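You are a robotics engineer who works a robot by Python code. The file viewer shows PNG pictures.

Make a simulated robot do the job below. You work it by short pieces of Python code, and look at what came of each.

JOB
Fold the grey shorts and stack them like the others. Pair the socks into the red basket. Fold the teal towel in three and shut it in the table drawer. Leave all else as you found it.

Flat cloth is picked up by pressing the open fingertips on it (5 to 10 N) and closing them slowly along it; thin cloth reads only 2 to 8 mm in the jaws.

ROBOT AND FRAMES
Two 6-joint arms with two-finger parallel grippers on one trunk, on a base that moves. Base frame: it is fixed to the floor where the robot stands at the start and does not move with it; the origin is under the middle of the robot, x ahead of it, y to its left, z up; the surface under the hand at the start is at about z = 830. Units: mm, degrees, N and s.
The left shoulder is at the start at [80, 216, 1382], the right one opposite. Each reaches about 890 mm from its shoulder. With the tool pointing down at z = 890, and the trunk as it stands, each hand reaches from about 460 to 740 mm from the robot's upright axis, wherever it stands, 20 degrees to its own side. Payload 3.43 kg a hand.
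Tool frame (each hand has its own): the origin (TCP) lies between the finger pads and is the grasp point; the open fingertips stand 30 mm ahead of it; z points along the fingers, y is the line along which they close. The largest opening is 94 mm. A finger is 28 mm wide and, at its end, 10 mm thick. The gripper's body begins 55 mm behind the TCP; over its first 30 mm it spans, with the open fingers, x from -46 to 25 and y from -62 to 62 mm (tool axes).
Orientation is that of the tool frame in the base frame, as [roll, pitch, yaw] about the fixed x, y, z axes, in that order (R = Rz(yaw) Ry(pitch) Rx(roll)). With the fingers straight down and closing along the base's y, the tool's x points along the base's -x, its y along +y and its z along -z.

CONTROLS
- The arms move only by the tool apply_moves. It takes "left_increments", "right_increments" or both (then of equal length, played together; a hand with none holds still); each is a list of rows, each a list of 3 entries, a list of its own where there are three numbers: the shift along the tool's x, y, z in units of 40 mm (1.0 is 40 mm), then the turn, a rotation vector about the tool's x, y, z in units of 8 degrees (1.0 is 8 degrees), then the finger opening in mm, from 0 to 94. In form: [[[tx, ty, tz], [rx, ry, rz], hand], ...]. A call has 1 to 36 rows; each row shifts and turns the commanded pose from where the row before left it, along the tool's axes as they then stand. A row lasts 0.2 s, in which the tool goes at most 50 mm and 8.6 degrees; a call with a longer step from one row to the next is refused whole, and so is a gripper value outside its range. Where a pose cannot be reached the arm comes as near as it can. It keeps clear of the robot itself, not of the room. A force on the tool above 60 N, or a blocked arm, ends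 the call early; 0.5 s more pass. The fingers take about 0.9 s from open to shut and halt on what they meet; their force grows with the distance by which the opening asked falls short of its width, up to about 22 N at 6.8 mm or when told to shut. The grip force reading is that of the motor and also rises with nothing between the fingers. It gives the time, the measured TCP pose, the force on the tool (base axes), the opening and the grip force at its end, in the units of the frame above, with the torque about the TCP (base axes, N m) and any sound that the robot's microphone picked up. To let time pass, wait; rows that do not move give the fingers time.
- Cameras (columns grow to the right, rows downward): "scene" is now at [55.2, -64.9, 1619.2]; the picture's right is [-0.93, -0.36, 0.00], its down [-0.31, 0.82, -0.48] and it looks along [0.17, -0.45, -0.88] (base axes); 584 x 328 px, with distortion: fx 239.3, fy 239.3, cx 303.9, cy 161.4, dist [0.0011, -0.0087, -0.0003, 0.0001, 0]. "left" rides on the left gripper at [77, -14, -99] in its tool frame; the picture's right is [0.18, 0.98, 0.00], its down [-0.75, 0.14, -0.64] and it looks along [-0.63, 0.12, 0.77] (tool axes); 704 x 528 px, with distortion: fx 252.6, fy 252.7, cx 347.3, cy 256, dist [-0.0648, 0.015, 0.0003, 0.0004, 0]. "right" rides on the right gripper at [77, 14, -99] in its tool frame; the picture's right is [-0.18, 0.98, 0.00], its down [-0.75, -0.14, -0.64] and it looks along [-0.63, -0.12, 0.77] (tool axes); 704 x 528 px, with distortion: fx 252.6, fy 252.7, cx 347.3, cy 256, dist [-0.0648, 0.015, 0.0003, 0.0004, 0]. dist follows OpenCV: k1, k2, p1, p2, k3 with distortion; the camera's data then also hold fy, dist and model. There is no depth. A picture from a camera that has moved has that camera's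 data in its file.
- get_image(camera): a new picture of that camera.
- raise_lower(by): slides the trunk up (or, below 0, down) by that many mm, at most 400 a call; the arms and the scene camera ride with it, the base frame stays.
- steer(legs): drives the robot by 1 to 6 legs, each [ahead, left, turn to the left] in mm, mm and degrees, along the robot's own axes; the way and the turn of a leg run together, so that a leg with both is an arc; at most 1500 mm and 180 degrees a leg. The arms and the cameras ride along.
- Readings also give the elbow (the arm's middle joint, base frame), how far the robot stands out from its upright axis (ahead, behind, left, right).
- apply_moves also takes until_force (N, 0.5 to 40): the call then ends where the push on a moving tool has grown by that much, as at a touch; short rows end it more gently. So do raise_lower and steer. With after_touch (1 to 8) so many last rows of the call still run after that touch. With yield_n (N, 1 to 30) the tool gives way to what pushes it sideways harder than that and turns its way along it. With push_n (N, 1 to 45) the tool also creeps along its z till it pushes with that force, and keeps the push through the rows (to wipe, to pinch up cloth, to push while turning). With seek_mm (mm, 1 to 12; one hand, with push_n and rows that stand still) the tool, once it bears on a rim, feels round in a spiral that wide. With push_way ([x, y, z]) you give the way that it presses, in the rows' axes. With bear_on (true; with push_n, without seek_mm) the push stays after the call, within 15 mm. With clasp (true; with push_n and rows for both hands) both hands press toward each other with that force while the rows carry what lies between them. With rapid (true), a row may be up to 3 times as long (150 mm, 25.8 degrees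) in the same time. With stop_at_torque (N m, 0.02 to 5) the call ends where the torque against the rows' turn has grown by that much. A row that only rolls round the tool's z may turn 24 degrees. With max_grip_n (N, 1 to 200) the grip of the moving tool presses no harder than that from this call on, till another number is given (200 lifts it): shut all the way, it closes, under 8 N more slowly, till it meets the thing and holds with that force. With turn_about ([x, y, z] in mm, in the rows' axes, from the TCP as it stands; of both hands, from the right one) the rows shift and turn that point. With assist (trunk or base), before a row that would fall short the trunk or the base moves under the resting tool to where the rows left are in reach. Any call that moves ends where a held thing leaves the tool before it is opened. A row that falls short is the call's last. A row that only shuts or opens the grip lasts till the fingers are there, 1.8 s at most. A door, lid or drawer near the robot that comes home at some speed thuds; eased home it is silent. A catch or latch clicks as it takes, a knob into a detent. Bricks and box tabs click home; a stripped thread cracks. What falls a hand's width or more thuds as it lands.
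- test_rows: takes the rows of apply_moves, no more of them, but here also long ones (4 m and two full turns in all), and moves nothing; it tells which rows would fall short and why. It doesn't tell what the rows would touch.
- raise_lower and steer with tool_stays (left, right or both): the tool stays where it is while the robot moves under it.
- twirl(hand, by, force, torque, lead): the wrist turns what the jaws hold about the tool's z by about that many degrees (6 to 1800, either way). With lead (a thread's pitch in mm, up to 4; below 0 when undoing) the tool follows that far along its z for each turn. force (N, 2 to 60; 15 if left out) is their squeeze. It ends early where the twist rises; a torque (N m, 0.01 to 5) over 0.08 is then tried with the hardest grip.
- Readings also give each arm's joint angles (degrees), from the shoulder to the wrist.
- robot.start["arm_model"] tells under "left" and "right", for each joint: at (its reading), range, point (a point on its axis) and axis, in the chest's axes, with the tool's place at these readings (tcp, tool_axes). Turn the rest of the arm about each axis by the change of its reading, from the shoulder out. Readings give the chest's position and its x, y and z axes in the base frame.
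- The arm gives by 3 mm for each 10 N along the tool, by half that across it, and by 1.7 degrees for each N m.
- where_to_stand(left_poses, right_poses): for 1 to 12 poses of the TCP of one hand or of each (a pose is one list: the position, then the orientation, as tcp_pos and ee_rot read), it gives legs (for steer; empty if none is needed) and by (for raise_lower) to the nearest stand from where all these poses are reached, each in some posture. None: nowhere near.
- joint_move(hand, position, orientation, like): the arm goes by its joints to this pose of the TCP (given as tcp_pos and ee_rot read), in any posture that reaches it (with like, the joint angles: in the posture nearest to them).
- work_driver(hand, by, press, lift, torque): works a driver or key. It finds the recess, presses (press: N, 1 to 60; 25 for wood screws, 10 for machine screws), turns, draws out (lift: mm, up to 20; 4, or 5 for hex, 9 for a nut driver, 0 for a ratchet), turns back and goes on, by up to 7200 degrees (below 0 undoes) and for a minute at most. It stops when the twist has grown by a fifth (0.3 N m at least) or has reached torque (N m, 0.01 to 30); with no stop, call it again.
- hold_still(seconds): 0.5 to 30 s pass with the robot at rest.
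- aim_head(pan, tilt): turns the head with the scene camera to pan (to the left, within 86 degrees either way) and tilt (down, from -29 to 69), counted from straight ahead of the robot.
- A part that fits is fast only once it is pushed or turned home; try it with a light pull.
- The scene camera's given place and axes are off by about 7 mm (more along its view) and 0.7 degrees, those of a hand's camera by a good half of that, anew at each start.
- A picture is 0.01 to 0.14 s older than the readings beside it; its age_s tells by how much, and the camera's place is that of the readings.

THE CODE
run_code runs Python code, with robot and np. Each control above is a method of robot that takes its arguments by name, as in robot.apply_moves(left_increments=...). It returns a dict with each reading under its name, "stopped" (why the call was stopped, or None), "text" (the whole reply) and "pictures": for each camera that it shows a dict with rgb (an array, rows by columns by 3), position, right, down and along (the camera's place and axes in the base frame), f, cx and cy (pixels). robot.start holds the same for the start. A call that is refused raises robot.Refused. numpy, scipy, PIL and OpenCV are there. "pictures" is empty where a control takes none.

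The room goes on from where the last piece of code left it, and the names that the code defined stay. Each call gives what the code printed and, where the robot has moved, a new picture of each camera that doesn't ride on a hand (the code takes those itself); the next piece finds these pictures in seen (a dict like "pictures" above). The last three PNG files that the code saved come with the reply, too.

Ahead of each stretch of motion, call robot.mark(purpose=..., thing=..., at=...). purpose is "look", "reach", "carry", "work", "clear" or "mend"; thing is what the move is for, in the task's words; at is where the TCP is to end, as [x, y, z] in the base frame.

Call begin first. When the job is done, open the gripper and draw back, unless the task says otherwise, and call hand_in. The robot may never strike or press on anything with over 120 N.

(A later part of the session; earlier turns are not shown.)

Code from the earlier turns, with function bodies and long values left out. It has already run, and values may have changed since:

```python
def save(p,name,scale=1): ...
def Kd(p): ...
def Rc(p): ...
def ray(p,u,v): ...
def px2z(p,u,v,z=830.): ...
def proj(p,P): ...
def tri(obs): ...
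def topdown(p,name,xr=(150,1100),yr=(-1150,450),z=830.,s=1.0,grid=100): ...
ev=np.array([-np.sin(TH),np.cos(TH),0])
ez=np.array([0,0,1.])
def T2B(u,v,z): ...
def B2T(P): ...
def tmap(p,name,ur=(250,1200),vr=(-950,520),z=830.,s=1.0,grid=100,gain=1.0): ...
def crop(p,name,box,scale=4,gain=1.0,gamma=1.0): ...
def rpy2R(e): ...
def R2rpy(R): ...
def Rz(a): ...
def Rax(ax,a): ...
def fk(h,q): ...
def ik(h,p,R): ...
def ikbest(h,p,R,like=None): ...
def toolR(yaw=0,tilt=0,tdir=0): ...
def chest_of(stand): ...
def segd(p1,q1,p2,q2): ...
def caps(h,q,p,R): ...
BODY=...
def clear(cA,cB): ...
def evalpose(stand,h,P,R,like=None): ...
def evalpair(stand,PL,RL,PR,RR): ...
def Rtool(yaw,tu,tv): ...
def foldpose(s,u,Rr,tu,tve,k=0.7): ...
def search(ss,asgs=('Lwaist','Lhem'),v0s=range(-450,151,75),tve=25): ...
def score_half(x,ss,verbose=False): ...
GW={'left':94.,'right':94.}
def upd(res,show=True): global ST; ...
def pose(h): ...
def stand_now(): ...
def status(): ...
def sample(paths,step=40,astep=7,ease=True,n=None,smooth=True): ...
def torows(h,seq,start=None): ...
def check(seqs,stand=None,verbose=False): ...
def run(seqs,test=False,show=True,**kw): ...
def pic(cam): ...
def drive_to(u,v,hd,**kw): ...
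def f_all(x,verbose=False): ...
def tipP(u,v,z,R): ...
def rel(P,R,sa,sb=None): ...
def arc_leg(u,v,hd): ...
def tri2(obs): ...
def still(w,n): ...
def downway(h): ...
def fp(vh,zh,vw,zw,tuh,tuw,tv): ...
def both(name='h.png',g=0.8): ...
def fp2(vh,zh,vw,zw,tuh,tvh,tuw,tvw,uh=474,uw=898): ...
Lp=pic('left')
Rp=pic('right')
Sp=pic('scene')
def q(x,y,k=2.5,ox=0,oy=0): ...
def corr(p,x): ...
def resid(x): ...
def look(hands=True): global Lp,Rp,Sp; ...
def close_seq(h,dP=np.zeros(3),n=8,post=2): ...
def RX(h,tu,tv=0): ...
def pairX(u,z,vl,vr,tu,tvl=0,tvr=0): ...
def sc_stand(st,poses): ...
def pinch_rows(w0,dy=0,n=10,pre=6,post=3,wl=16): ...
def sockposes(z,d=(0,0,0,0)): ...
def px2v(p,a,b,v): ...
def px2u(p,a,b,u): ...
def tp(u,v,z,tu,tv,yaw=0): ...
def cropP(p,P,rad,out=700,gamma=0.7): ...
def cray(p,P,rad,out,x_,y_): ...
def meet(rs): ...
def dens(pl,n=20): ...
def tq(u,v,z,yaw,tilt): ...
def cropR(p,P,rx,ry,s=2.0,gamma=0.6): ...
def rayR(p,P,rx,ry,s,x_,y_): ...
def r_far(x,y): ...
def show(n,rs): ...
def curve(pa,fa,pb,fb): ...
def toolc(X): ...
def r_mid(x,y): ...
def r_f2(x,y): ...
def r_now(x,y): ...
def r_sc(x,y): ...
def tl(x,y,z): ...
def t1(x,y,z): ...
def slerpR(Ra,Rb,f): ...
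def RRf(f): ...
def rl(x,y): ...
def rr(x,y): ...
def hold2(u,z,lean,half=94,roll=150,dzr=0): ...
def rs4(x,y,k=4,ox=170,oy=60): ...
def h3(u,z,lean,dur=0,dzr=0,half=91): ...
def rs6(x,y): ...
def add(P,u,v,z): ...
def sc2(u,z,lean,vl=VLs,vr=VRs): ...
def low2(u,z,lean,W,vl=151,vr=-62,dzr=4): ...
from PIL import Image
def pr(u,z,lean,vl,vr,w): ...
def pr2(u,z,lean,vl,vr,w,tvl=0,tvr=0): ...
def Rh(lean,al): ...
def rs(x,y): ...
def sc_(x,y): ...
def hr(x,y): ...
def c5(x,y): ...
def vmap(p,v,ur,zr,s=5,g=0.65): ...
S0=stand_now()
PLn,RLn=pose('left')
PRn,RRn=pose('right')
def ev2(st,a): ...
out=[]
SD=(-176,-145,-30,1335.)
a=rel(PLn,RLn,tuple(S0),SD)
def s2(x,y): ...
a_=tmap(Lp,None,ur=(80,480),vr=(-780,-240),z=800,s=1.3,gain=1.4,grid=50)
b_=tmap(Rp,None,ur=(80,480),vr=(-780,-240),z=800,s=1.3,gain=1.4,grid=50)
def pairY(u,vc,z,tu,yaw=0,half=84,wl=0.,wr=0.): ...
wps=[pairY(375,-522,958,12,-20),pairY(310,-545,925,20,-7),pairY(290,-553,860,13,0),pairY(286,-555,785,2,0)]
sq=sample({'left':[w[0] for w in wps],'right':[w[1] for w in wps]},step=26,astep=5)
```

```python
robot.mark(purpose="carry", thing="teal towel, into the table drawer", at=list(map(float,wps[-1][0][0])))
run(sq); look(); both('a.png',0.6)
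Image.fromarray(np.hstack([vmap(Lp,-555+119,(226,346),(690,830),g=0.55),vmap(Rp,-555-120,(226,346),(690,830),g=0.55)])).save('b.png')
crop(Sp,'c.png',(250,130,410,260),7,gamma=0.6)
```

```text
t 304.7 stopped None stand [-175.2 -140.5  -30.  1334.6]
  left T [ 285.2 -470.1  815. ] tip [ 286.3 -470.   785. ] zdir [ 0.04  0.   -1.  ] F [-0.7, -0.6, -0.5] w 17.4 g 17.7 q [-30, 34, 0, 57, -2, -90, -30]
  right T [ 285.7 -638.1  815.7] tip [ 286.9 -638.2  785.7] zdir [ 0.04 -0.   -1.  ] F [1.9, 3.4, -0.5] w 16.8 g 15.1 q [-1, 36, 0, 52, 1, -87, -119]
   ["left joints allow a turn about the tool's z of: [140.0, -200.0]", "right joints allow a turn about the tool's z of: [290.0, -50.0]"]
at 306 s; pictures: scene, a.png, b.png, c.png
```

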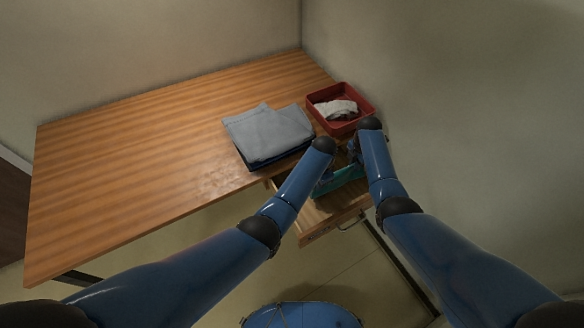

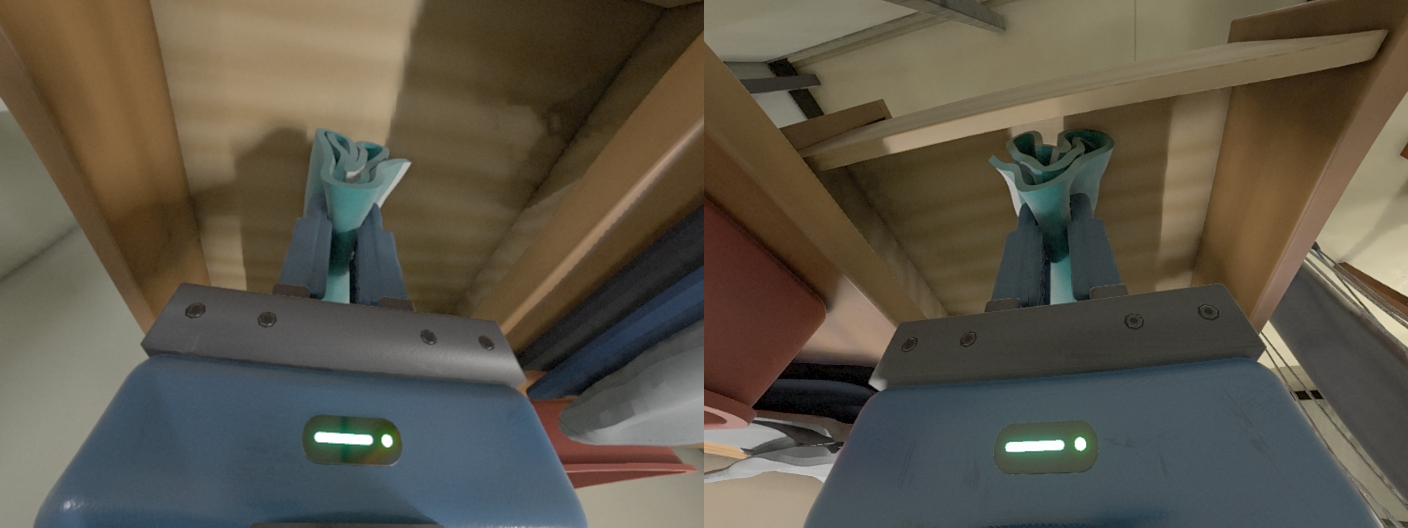

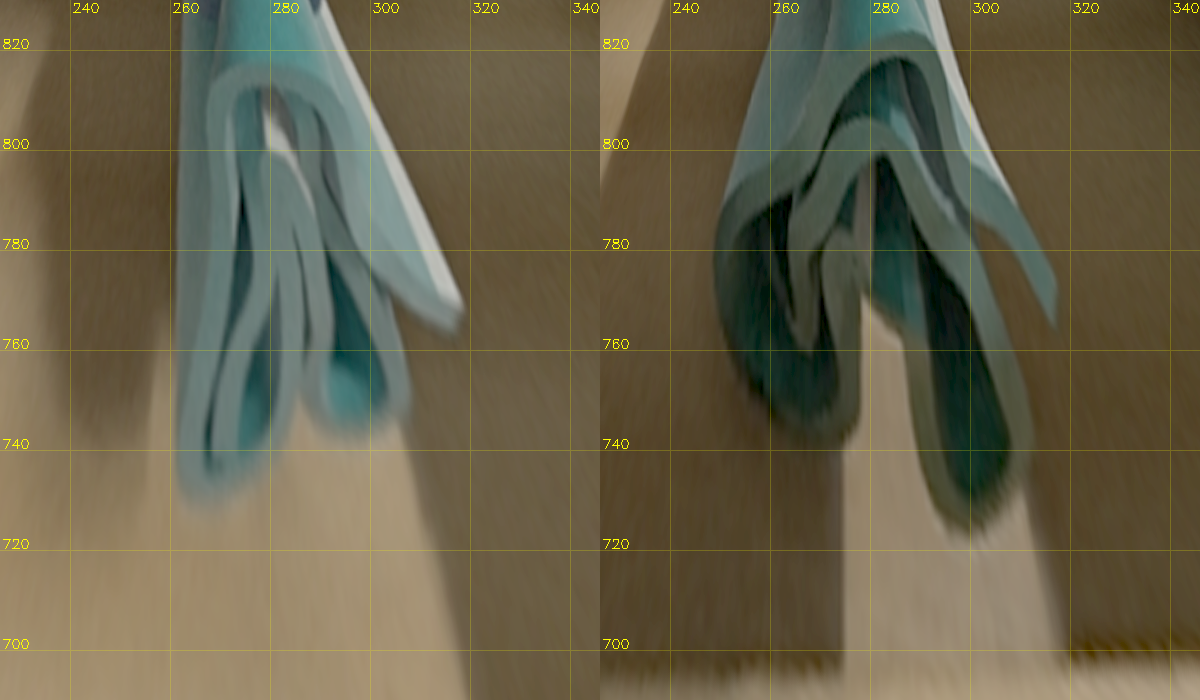

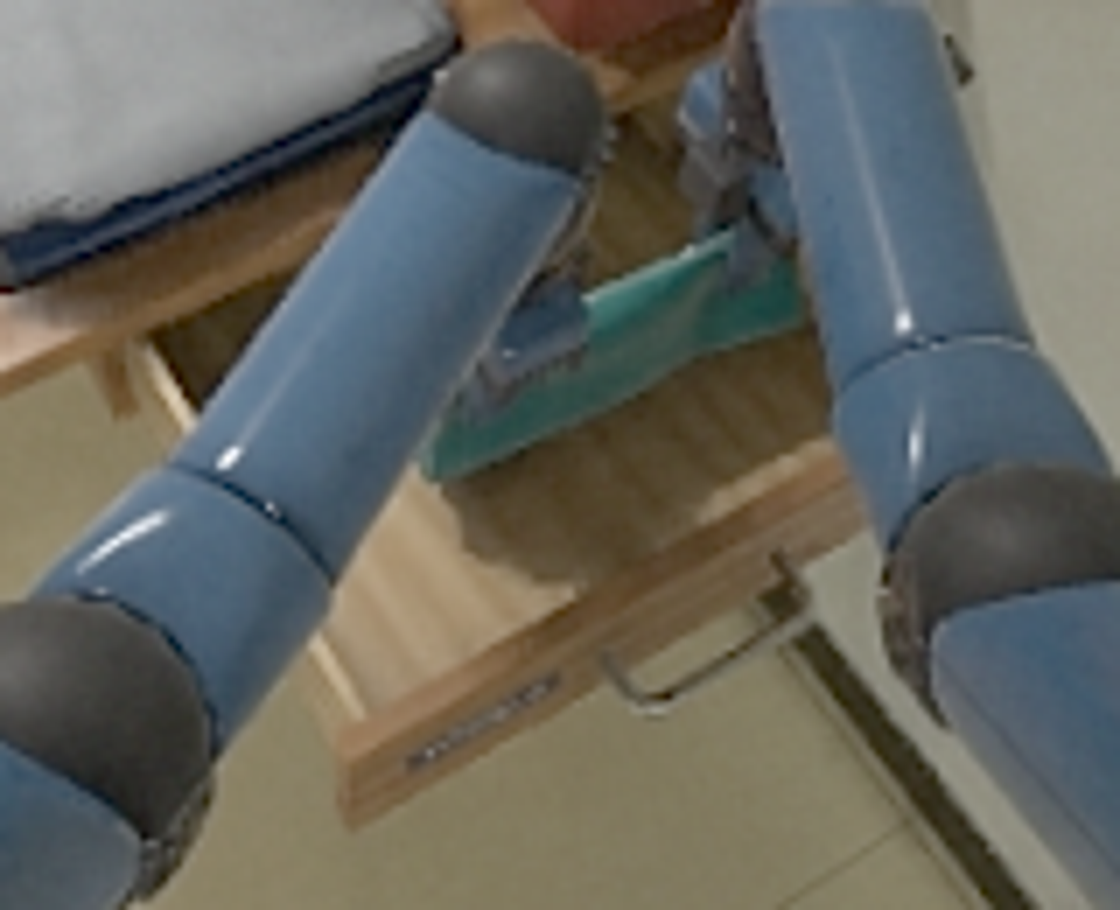

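```python
for r_ in (rl(178,130),rl(205,260),rr(1228-704,130),rr(1196-704,265)):
    o=B2T(r_[0]); d=B2T(r_[1]); print((o+d*(160-o[0])/d[0]).round(0))
for x,y in ((830,170),(1100,103),(1370,58)):
    o,d=rr(x-704,y); o=B2T(o); d=B2T(d); print('right wall top',(o+d*(797-o[2])/d[2]).round(0))
wps=[pairY(286,-553,771,0),pairY(286,-500,745,0),pairY(286,-474,734,0)]
sq=sample({'left':[w[0] for w in wps],'right':[w[1] for w in wps]},step=9,astep=5)
check(sq)
```

```text
[ 160. -458.  713.]
[ 160. -585.  715.]
[ 160. -653.  722.]
[ 160. -521.  720.]
right wall top [ 392. -693.  797.]
right wall top [ 256. -696.  797.]
right wall top [ 157. -695.  797.]
rows 13 joint margin 26 clearance 49 max joint step 4
at 306 s; pictures: none, as the robot has not moved
```

```python
wps=[pairY(286,-553,774,0),pairY(286,-502,749,0),pairY(286,-474,737,0)]
sq=sample({'left':[w[0] for w in wps],'right':[w[1] for w in wps]},step=9,astep=5)
robot.mark(purpose="carry", thing="teal towel, set down in the drawer", at=list(map(float,wps[-1][0][0])))
run(sq); look(); both('a.png',0.6)
Image.fromarray(np.hstack([vmap(Lp,-474+119,(216,356),(690,800),g=0.55),vmap(Rp,-474-120,(216,356),(690,800),g=0.55)])).save('b.png')
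crop(Sp,'c.png',(250,130,410,260),7,gamma=0.6)
```

```text
t 308.6 stopped None stand [-175.4 -140.3  -30.  1334.7]
  left T [ 285.8 -390.1  766.8] tip [ 285.8 -390.2  736.8] zdir [-0.   -0.01 -1.  ] F [-0.3, -1.6, -0.5] w 17.4 g 18.0 q [-24, 22, 0, 67, 0, -89, -36]
  right T [ 286.  -558.2  767.2] tip [ 286.  -558.1  737.2] zdir [ 0.  0. -1.] F [0.2, 0.6, 0.4] w 16.8 g 15.5 q [-9, 32, 0, 51, 0, -83, -111]
   ["left joints allow a turn about the tool's z of: [130.0, -200.0]", "right joints allow a turn about the tool's z of: [280.0, -60.0]"]
at 309 s; pictures: scene, a.png, b.png, c.png
```

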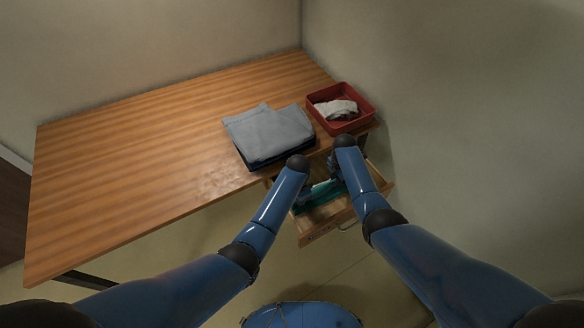

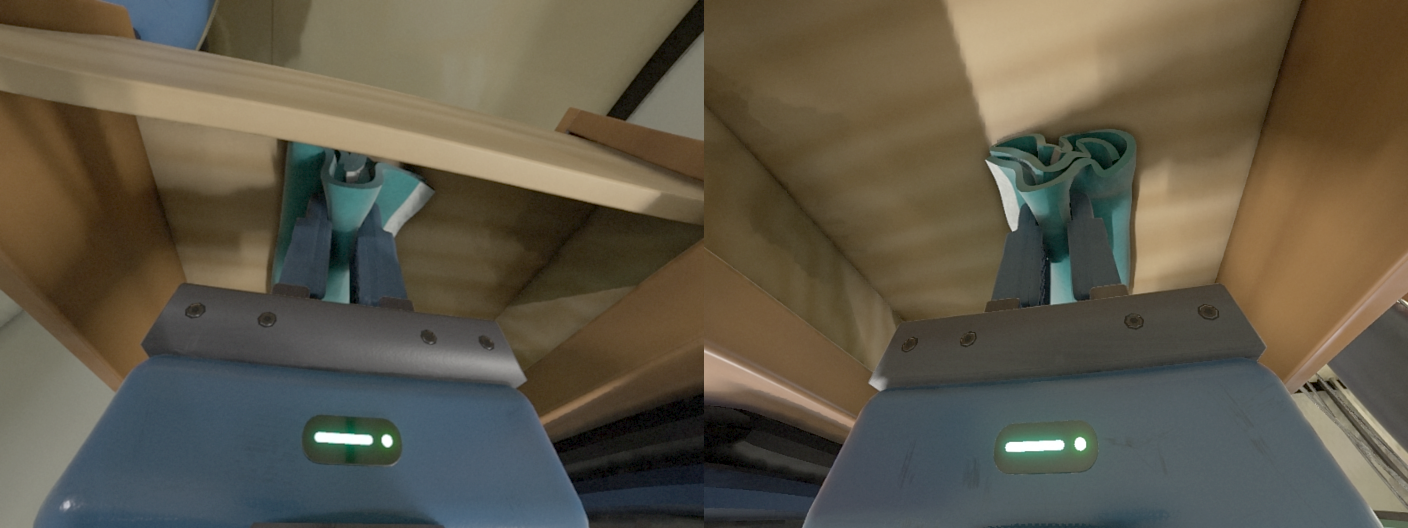

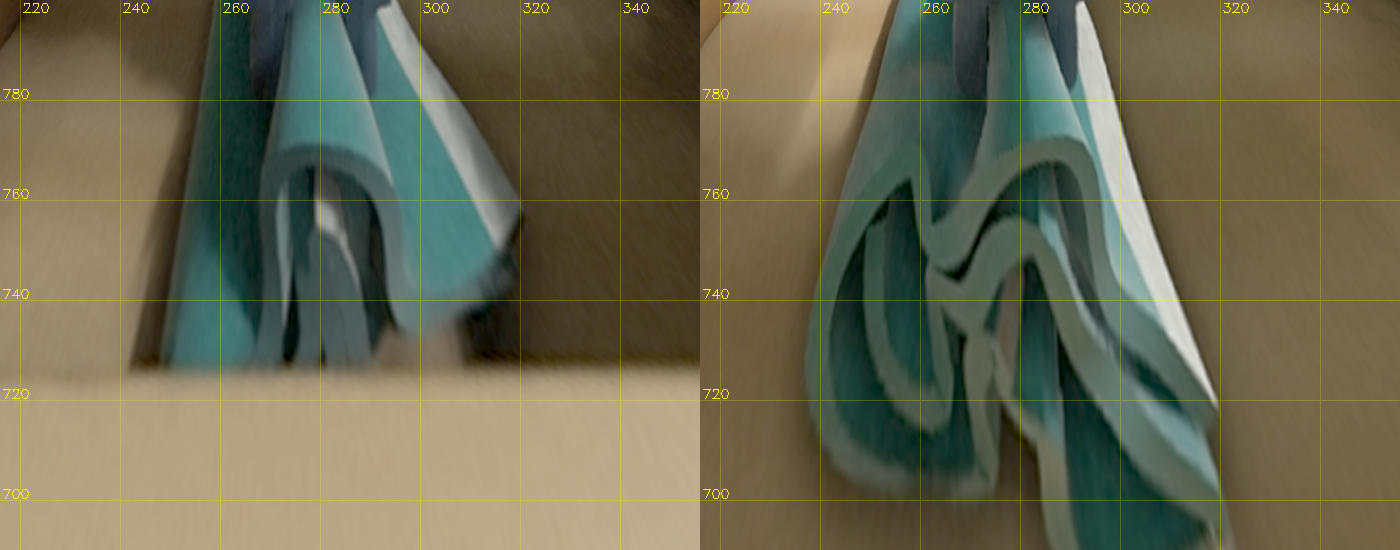

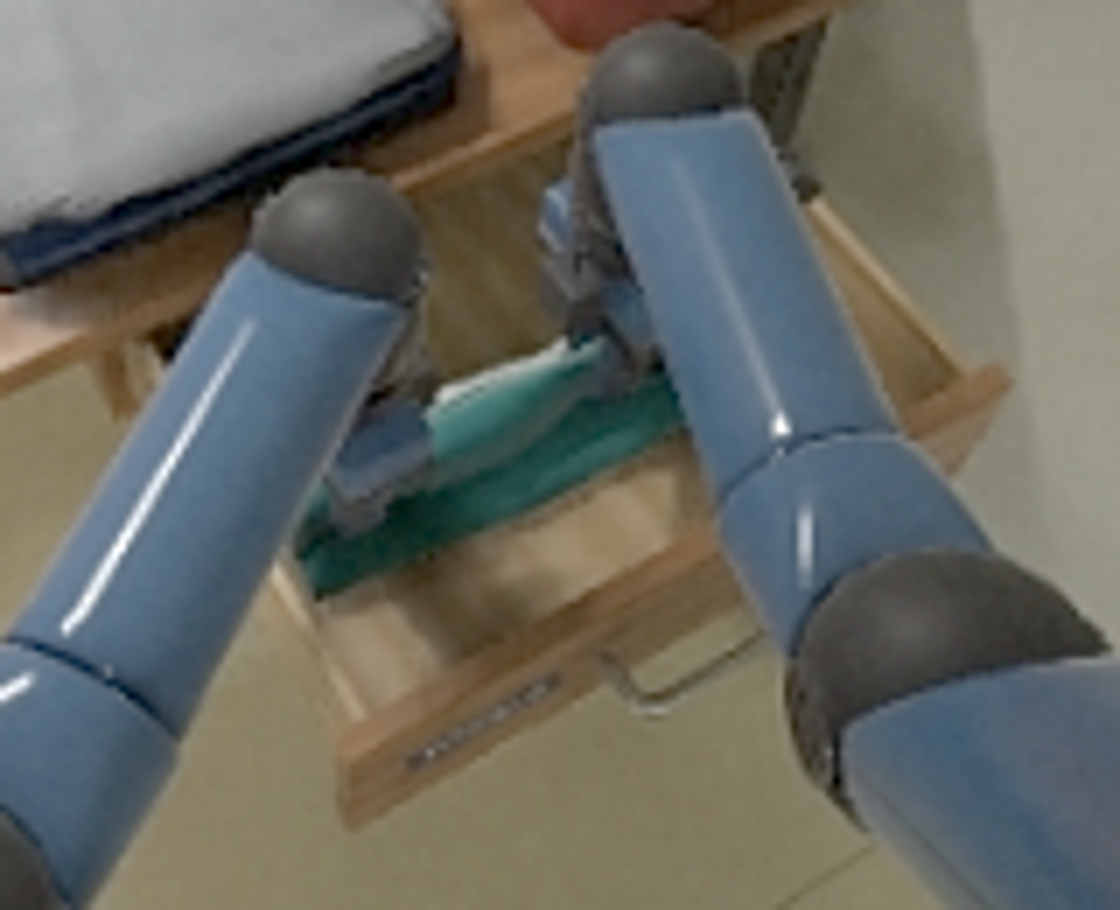

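```python
robot.mark(purpose="work", thing="teal towel, smooth flat in the drawer", at=list(map(float,pose('left')[0]-15*ez)))
rows=still(0,9)+[[[0,0,0],[0,0,0],float(w)] for w in (22,30,38,46,54,62,70,78,85,90)]+still(90,1)
res=upd(robot.apply_moves(left_increments=rows,right_increments=rows,push_n=7))
GW.update(left=90,right=90)
look(); both('a.png',0.6)
crop(Rp,'b.png',(215,90,515,290),4,gamma=0.6)
crop(Sp,'c.png',(250,130,410,260),7,gamma=0.6)
```

```text
t 317.9 stopped None stand [-176.4 -139.5  -30.  1334.7]
  left T [ 285.6 -390.3  752.9] tip [ 285.6 -390.5  722.9] zdir [-0.   -0.01 -1.  ] F [1.1, 0.4, 7.8] w 87.9 g 0.1 q [-24, 22, 0, 64, 0, -86, -36]
  right T [ 285.9 -558.3  753.2] tip [ 285.8 -558.1  723.2] zdir [-0.01  0.01 -1.  ] F [1.6, 0.0, 5.3] w 89.9 g 0.0 q [-9, 34, 0, 45, 0, -79, -111]
   ["left joints allow a turn about the tool's z of: [130.0, -200.0]", "right joints allow a turn about the tool's z of: [280.0, -60.0]"]
at 318 s; pictures: scene, a.png, b.png, c.png
```

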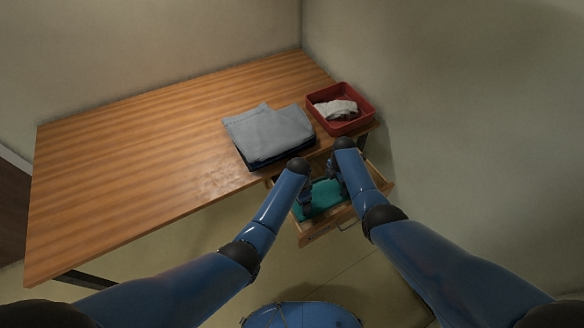

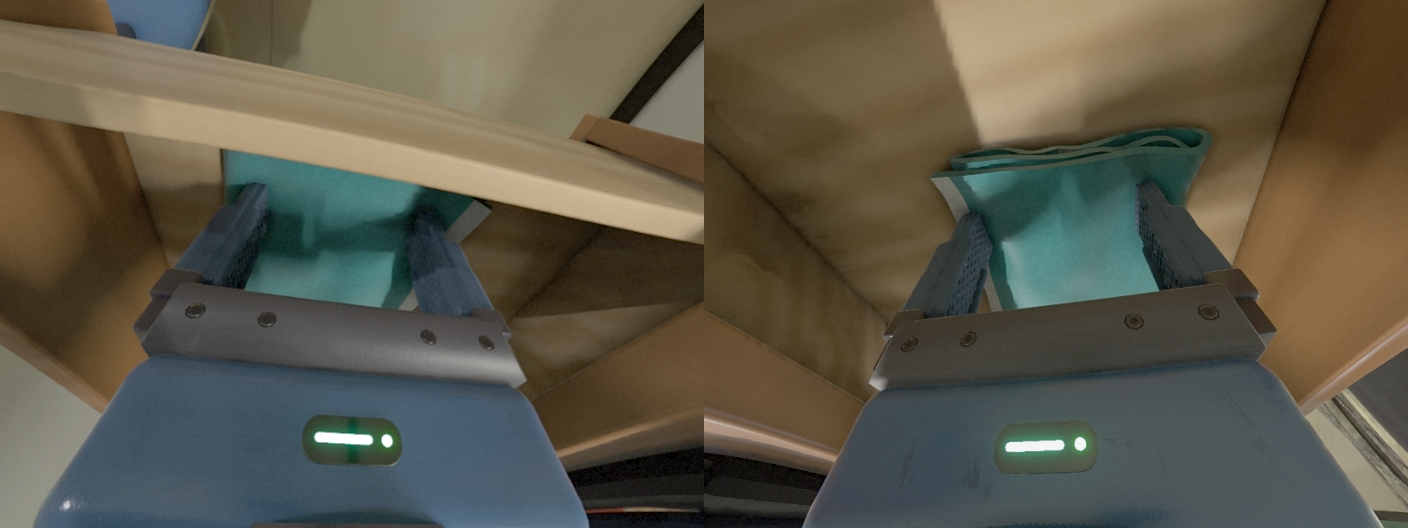

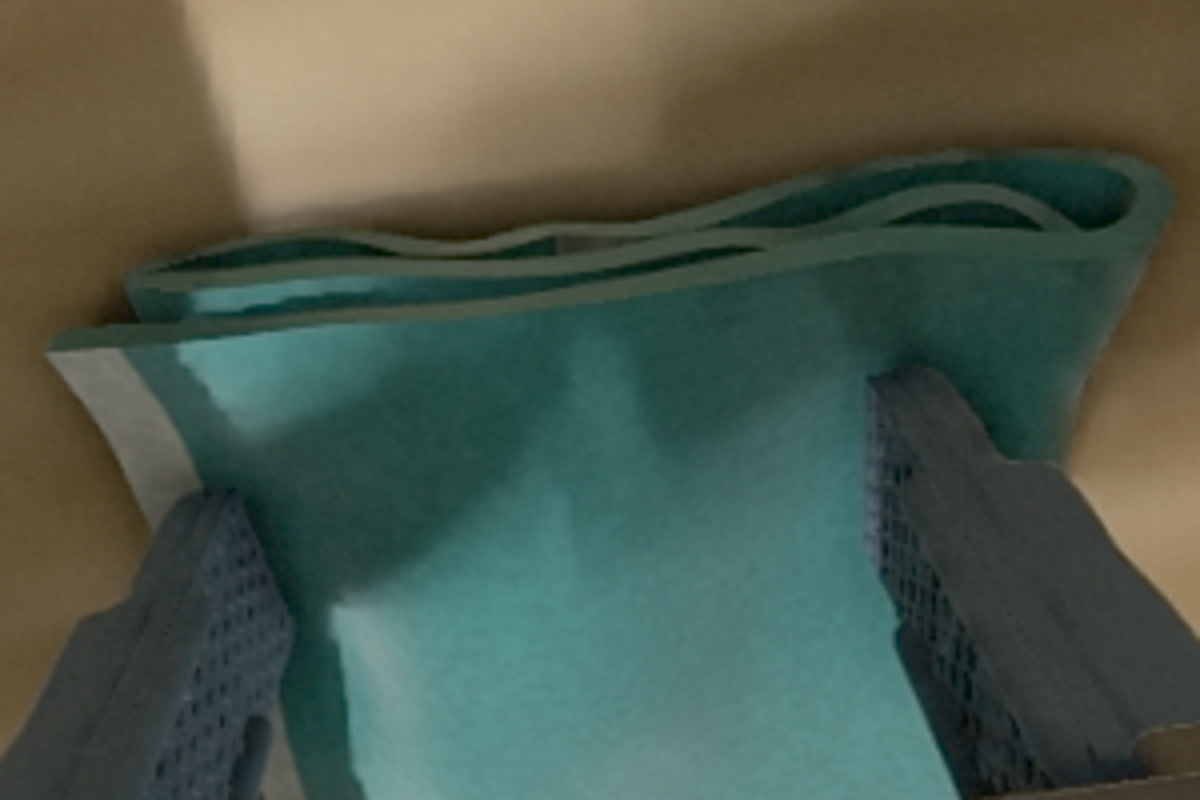

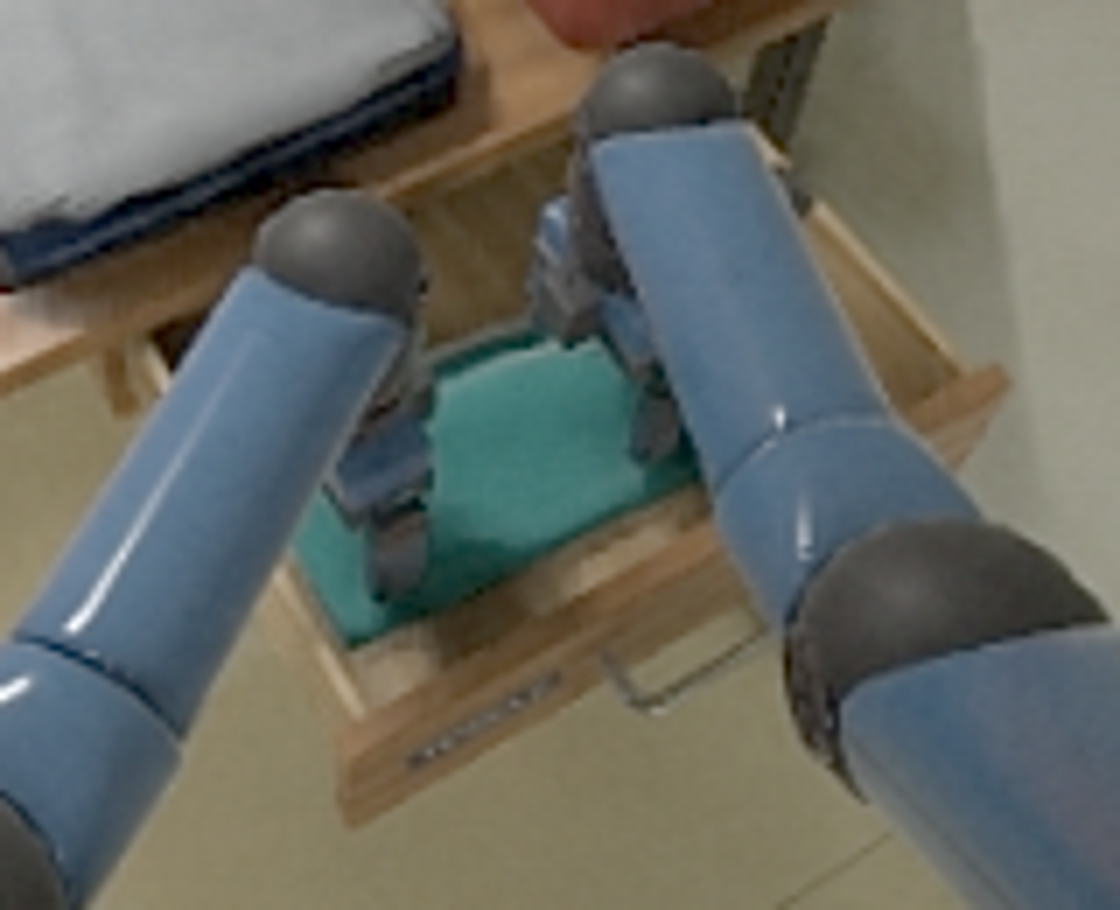

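```python
wps=[pairY(286,-474,760,0,wl=90.,wr=90.),pairY(262,-474,850,12,wl=90.,wr=90.)]
sq=sample({'left':[w[0] for w in wps],'right':[w[1] for w in wps]},step=26,astep=5)
check(sq)
robot.mark(purpose="clear", thing="teal towel", at=list(map(float,wps[-1][0][0])))
run(sq); look(); both('a.png',0.6)
a_=tmap(Lp,None,ur=(140,420),vr=(-720,-310),z=724,s=1.7,gain=1.4,grid=50); b_=tmap(Rp,None,ur=(140,420),vr=(-720,-310),z=724,s=1.7,gain=1.4,grid=50)
Image.fromarray(np.hstack([a_,b_])).save('t2.png')
crop(Sp,'c.png',(250,130,410,260),7,gamma=0.6)
```

```text
rows 7 joint margin 10 clearance 56 max joint step 9
t 319.8 stopped None stand [-175.6 -140.5  -30.  1334.6]
  left T [ 256.4 -390.5  876.5] tip [ 262.5 -390.3  847.1] zdir [ 0.21  0.   -0.98] F [1.1, 1.4, -2.2] w 89.6 g 0.0 q [-32, 17, 0, 94, -11, -105, -32]
  right T [ 254.9 -557.5  876.7] tip [ 261.3 -557.5  847.4] zdir [ 0.21  0.   -0.98] F [0.5, -0.6, 1.1] w 90.2 g 0.0 q [-6, 19, 0, 90, 5, -98, -113]
   ["left joints allow a turn about the tool's z of: [140.0, -200.0]", "right joints allow a turn about the tool's z of: [280.0, -60.0]"]
at 320 s; pictures: scene, a.png, t2.png, c.png
```

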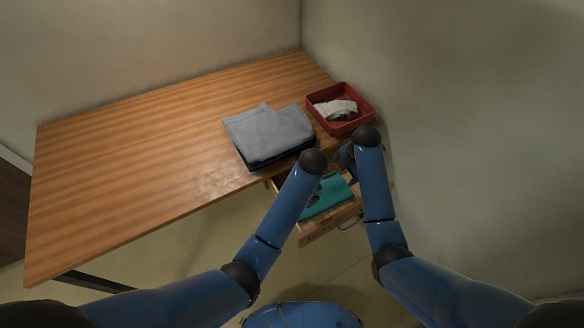

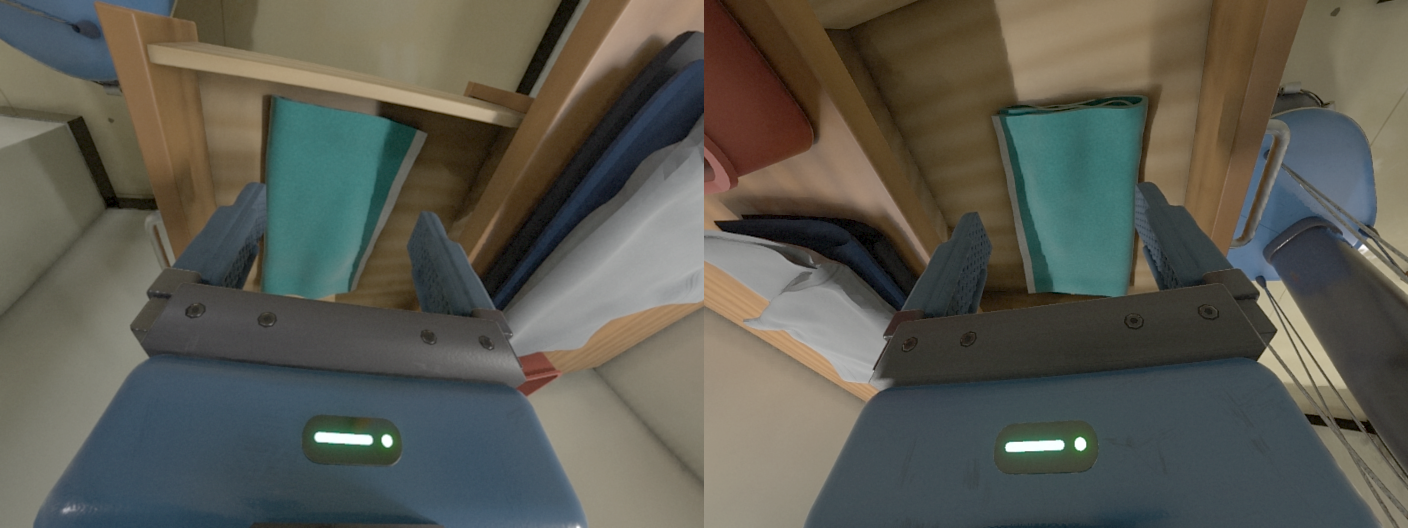

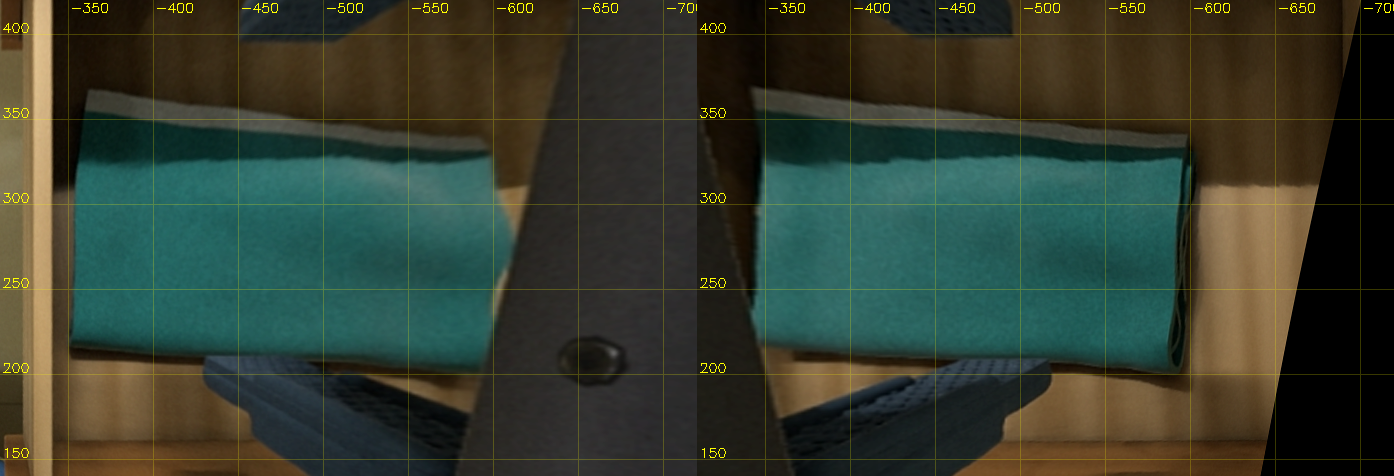

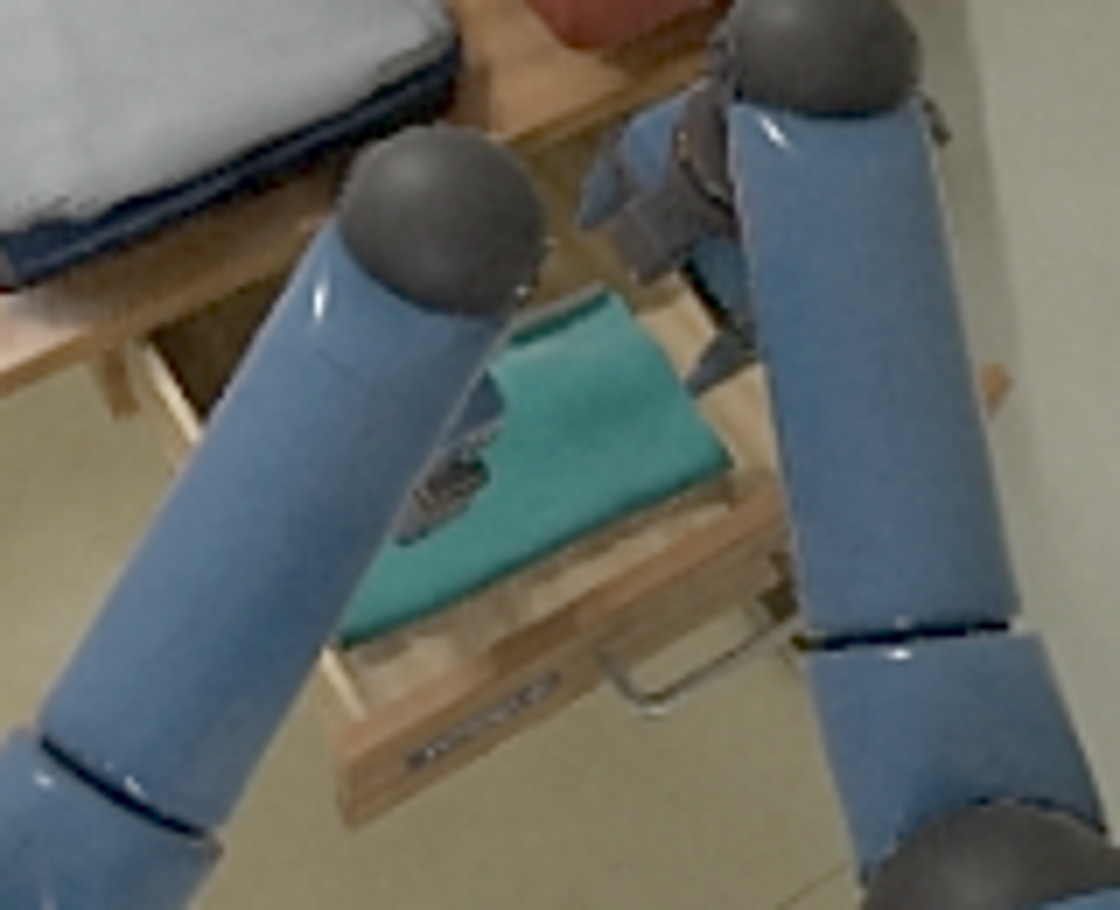

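```python
crop(Rp,'a.png',(275,80,465,140),6.5,gamma=0.55)
crop(Lp,'b.png',(240,240,400,320),7,gamma=0.55)
Image.fromarray(vmap(Lp,-596,(190,360),(690,790),s=6,g=0.55)).save('c.png')
```

```text
at 320 s; pictures: a.png, b.png, c.png
```

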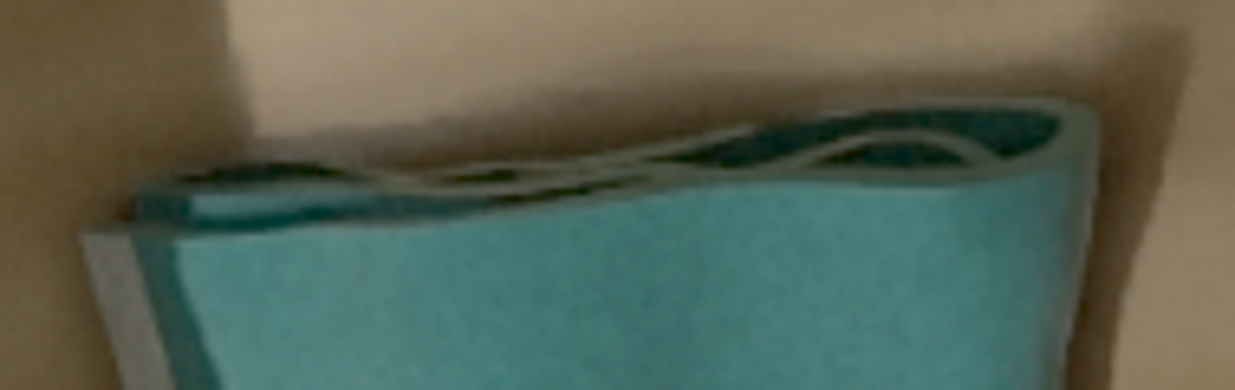

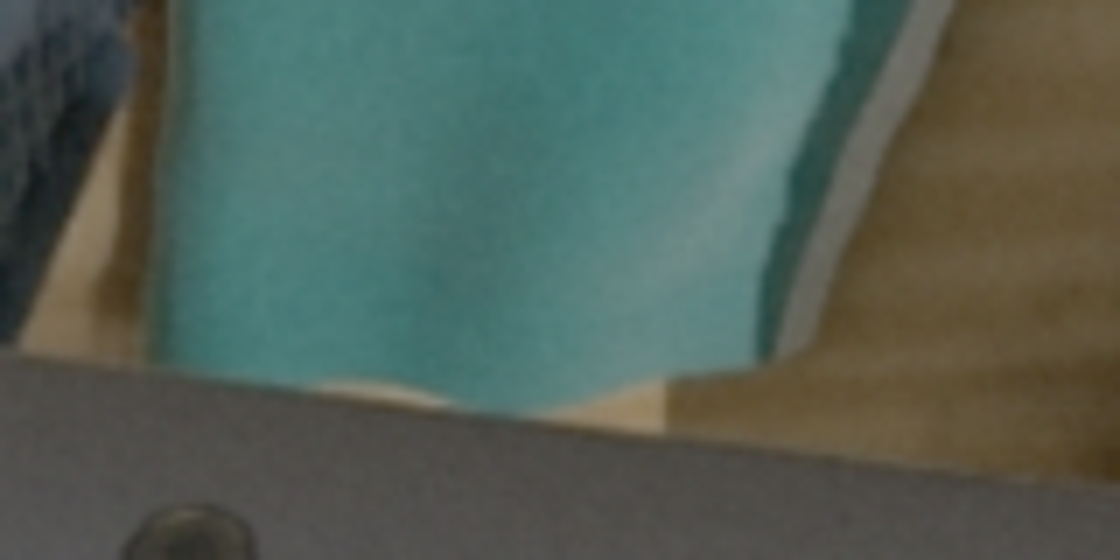

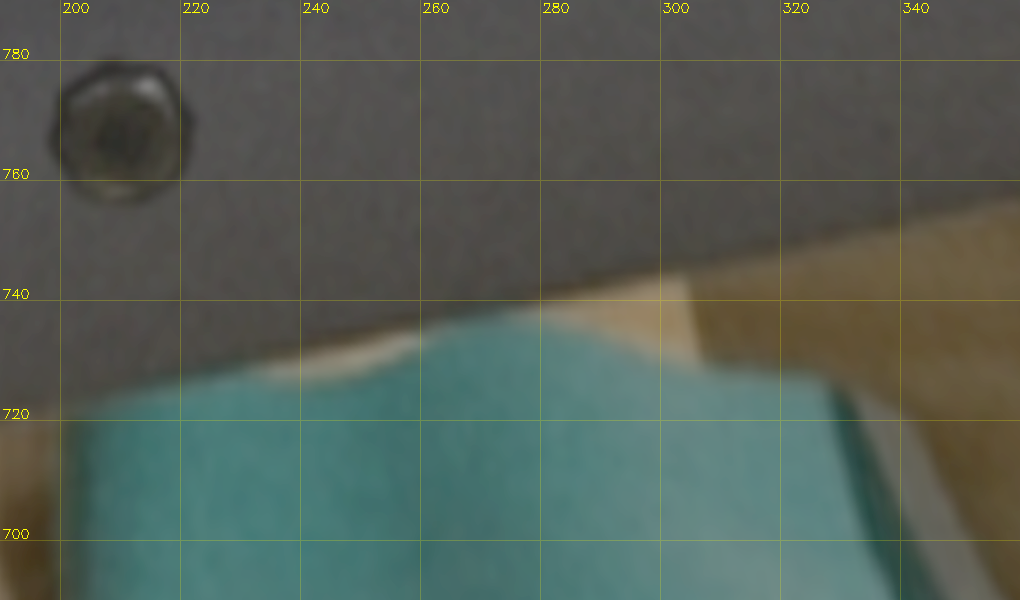

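```python
def tr(u,v,z,lean,w,h='right',yw=0):
    R=Rz(yw)@RX(h,lean); return (tipP(u,v,z,R),R,w)
wpR=[tr(185,-540,852,15,50),tr(118,-518,828,20,10),tr(112,-513,790,22,0),tr(124,-513,775,23,0)]
wpL=[tr(250,-330,880,20,90,'left',-4),tr(255,-220,900,26,90,'left',-10),tr(265,-130,905,28,90,'left',-16),tr(270,-90,905,28,90,'left',-20)]
sq=sample({'right':wpR,'left':wpL},step=36,astep=6)
check(sq,verbose=True)
push=[tr(f-10*np.cos(np.radians(l)),-513,774,l,0) for f,l in ((142,24),(260,40),(380,55),(402,55))]
for p in push:
    q1,m1,c1=evalpose(stand_now(),'right',p[0],p[1]); print(q1.round(0),round(m1),round(clear(c1[1:],BODY)))
for p,r,w_ in sq['right']: print(B2T(p+30*r[:,2]).round(0),round(w_))
```

```text
0 {'left': 9, 'right': 15} 53 [-32, 15, 0, 98, -12, -106, -33] [-5, 16, 0, 95, 5, -100, -113]
1 {'left': 7, 'right': 14} 46 [-33, 11, 0, 105, -15, -108, -35] [-4, 12, 0, 102, 6, -101, -114]
2 {'left': 7, 'right': 14} 41 [-33, 6, 0, 113, -18, -108, -38] [-3, 6, 0, 108, 7, -101, -115]
3 {'left': 8, 'right': 15} 39 [-31, 2, 0, 119, -19, -107, -42] [-2, 1, 0, 114, 8, -100, -116]
4 {'left': 9, 'right': 17} 36 [-29, -3, 0, 126, -19, -106, -47] [0, -4, 0, 117, 9, -98, -117]
5 {'left': 11, 'right': 20} 32 [-25, -9, 0, 131, -18, -104, -51] [1, -7, 0, 119, 10, -95, -118]
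6 {'left': 11, 'right': 24} 28 [-21, -14, 0, 136, -17, -101, -57] [1, -9, 0, 119, 10, -91, -119]
7 {'left': 8, 'right': 27} 24 [-14, -18, 0, 139, -13, -97, -65] [1, -11, 0, 117, 11, -88, -120]
8 {'left': 5, 'right': 31} 18 [-5, -22, 0, 142, -9, -93, -74] [1, -12, 0, 115, 11, -84, -121]
9 {'left': 3, 'right': 33} 9 [5, -24, 0, 144, -3, -91, -84] [1, -12, 0, 113, 12, -82, -121]
10 {'left': 3, 'right': 35} 3 [10, -25, 0, 144, 0, -91, -90] [1, -11, 0, 111, 12, -80, -121]
rows 11 joint margin 3 clearance 3 max joint step 11
[   0.  -10.    0.  110.   12.  -79. -120.] 36 36
[  -5.   -1.    0.   95.   19.  -58. -120.] 52 51
[ -10.   12.    0.   70.   31.  -33. -129.] 43 82
[ -11.   16.    0.   65.   31.  -31. -129.] 43 92
[ 245. -554.  849.] 82
[ 215. -548.  851.] 68
[ 186. -540.  852.] 51
[ 160. -533.  849.] 39
[ 136. -525.  842.] 27
[ 121. -519.  832.] 14
[ 116. -516.  821.] 8
[ 113. -514.  806.] 4
[ 112. -513.  791.] 0
[ 118. -513.  780.] 0
[ 124. -513.  775.] 0
at 320 s; pictures: none, as the robot has not moved
```

```python
wpL=[tr(290,-345,885,19,90,'left',-3),tr(335,-270,910,24,90,'left',-8),tr(375,-200,922,26,90,'left',-12),tr(390,-170,925,26,90,'left',-14)]
sq=sample({'right':wpR,'left':wpL},step=36,astep=6)
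w=check(sq,verbose=True)
if w[0]>4 and w[1]>25:
    robot.mark(purpose="reach", thing="table drawer", at=list(map(float,wpR[-1][0])))
    run(sq); look(); both('a.png',0.6)
    crop(Sp,'c.png',(250,130,430,280),6,gamma=0.6)
```

```text
0 {'left': 9, 'right': 16} 57 [-32, 16, 0, 96, -12, -106, -33] [-5, 17, 0, 95, 5, -99, -113]
1 {'left': 8, 'right': 14} 55 [-31, 14, 0, 101, -14, -107, -36] [-4, 12, 0, 101, 6, -101, -114]
2 {'left': 8, 'right': 14} 54 [-29, 12, 0, 106, -16, -107, -40] [-3, 7, 0, 108, 7, -101, -115]
3 {'left': 8, 'right': 15} 54 [-26, 10, 0, 111, -17, -107, -46] [-2, 1, 0, 114, 8, -100, -116]
4 {'left': 9, 'right': 18} 45 [-22, 7, 0, 116, -16, -106, -52] [0, -5, 0, 118, 9, -97, -118]
5 {'left': 11, 'right': 22} 38 [-17, 5, 0, 119, -15, -104, -58] [1, -9, 0, 119, 10, -93, -119]
6 {'left': 12, 'right': 26} 36 [-11, 4, 0, 122, -13, -103, -64] [1, -10, 0, 118, 11, -89, -120]
7 {'left': 13, 'right': 30} 34 [-6, 3, 0, 124, -11, -102, -70] [1, -12, 0, 116, 11, -85, -121]
8 {'left': 13, 'right': 33} 34 [-1, 2, 0, 125, -8, -102, -76] [1, -12, 0, 113, 12, -82, -121]
9 {'left': 13, 'right': 35} 35 [2, 2, 0, 125, -6, -102, -79] [1, -11, 0, 111, 12, -80, -121]
rows 10 joint margin 8 clearance 34 max joint step 7
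t 323.0 stopped None stand [-175.6 -140.3  -30.  1334.6]
  left T [ 377.5 -167.5  951.6] tip [ 390.2 -170.7  924.6] zdir [ 0.42 -0.11 -0.9 ] F [0.7, 0.0, -1.8] w 89.6 g 0.1 q [2, 2, 0, 125, -6, -102, -79]
  right T [ 111.6 -512.7  802.7] tip [ 123.2 -512.7  775. ] zdir [ 0.39  0.   -0.92] F [1.1, 0.0, -0.4] w 0.0 g 17.5 q [1, -11, 0, 111, 12, -81, -121]
   ["left joints allow a turn about the tool's z of: [90.0, -250.0]", "right joints allow a turn about the tool's z of: [290.0, -50.0]"]
at 323 s; pictures: scene, a.png, c.png
```

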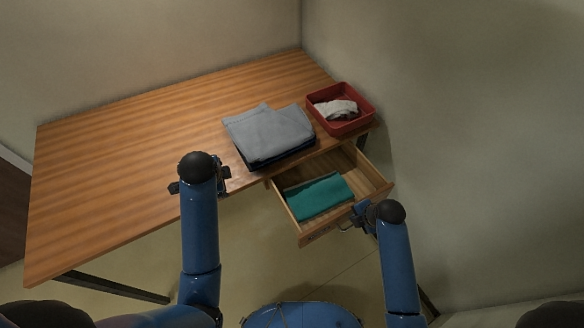

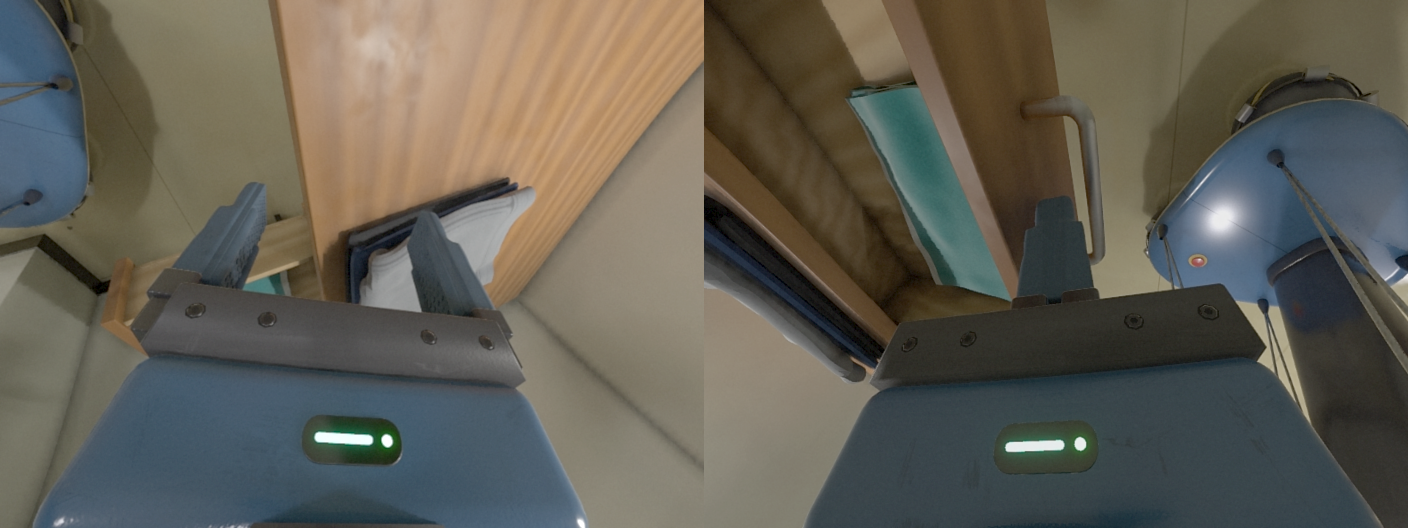

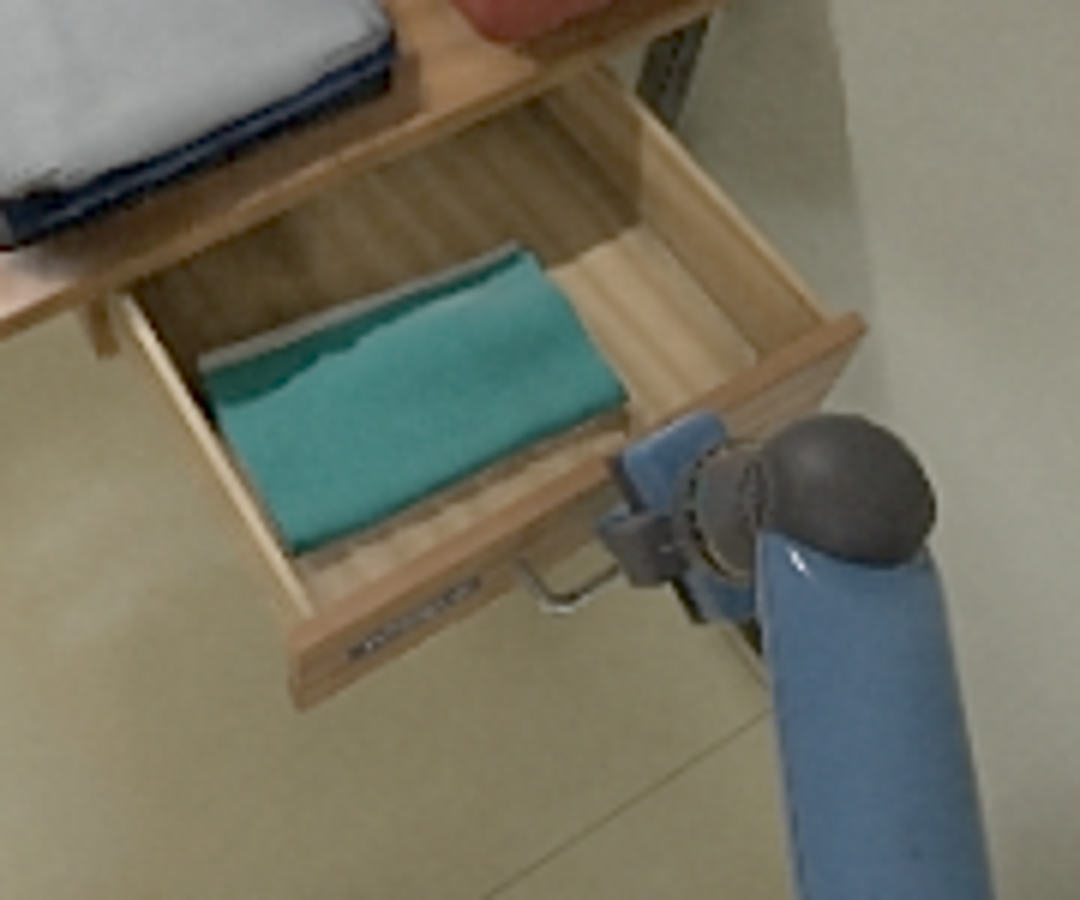

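```python
def pf(f,l): return tr(f-10*np.cos(np.radians(l)),-513,774,l,0)
s1=sample({'right':[pf(146,24.5)]},n=2,ease=False)['right']
wp=[pf(146,24.5),pf(260,41),pf(382,56)]
# even steps after a gentle first touch
fs=[140,146,155,169,187,207,227,247,267,287,307,327,345,360,372,380]
seq={'right':[pf(f,np.interp(f,[140,260,380],[24,41,56])) for f in fs]}
check(seq)
robot.mark(purpose="work", thing="table drawer", at=list(map(float,seq['right'][-1][0])))
res=run(seq); print([l for l in res['text'].split('\n') if 'sound' in l or 'heard' in l]); look(); both('a.png',0.6)
```

```text
rows 16 joint margin 36 clearance 36 max joint step 4
t 326.6 stopped None stand [-176.2 -140.3  -30.  1334.6]
  left T [ 377.4 -167.4  952.5] tip [ 390.1 -170.8  925.6] zdir [ 0.43 -0.11 -0.9 ] F [1.1, 0.8, -0.9] w 89.6 g 0.0 q [2, 2, 0, 125, -6, -102, -79]
  right T [ 344.7 -512.6  787.1] tip [ 369.4 -512.6  770.1] zdir [ 0.82 -0.   -0.57] F [-10.2, 4.0, -4.0] w 0.0 g 16.9 q [-10, 11, 0, 70, 32, -32, -130]
   ["right joints allow a turn about the tool's z of: [300.0, -40.0]"]
[]
at 327 s; pictures: scene, a.png
```

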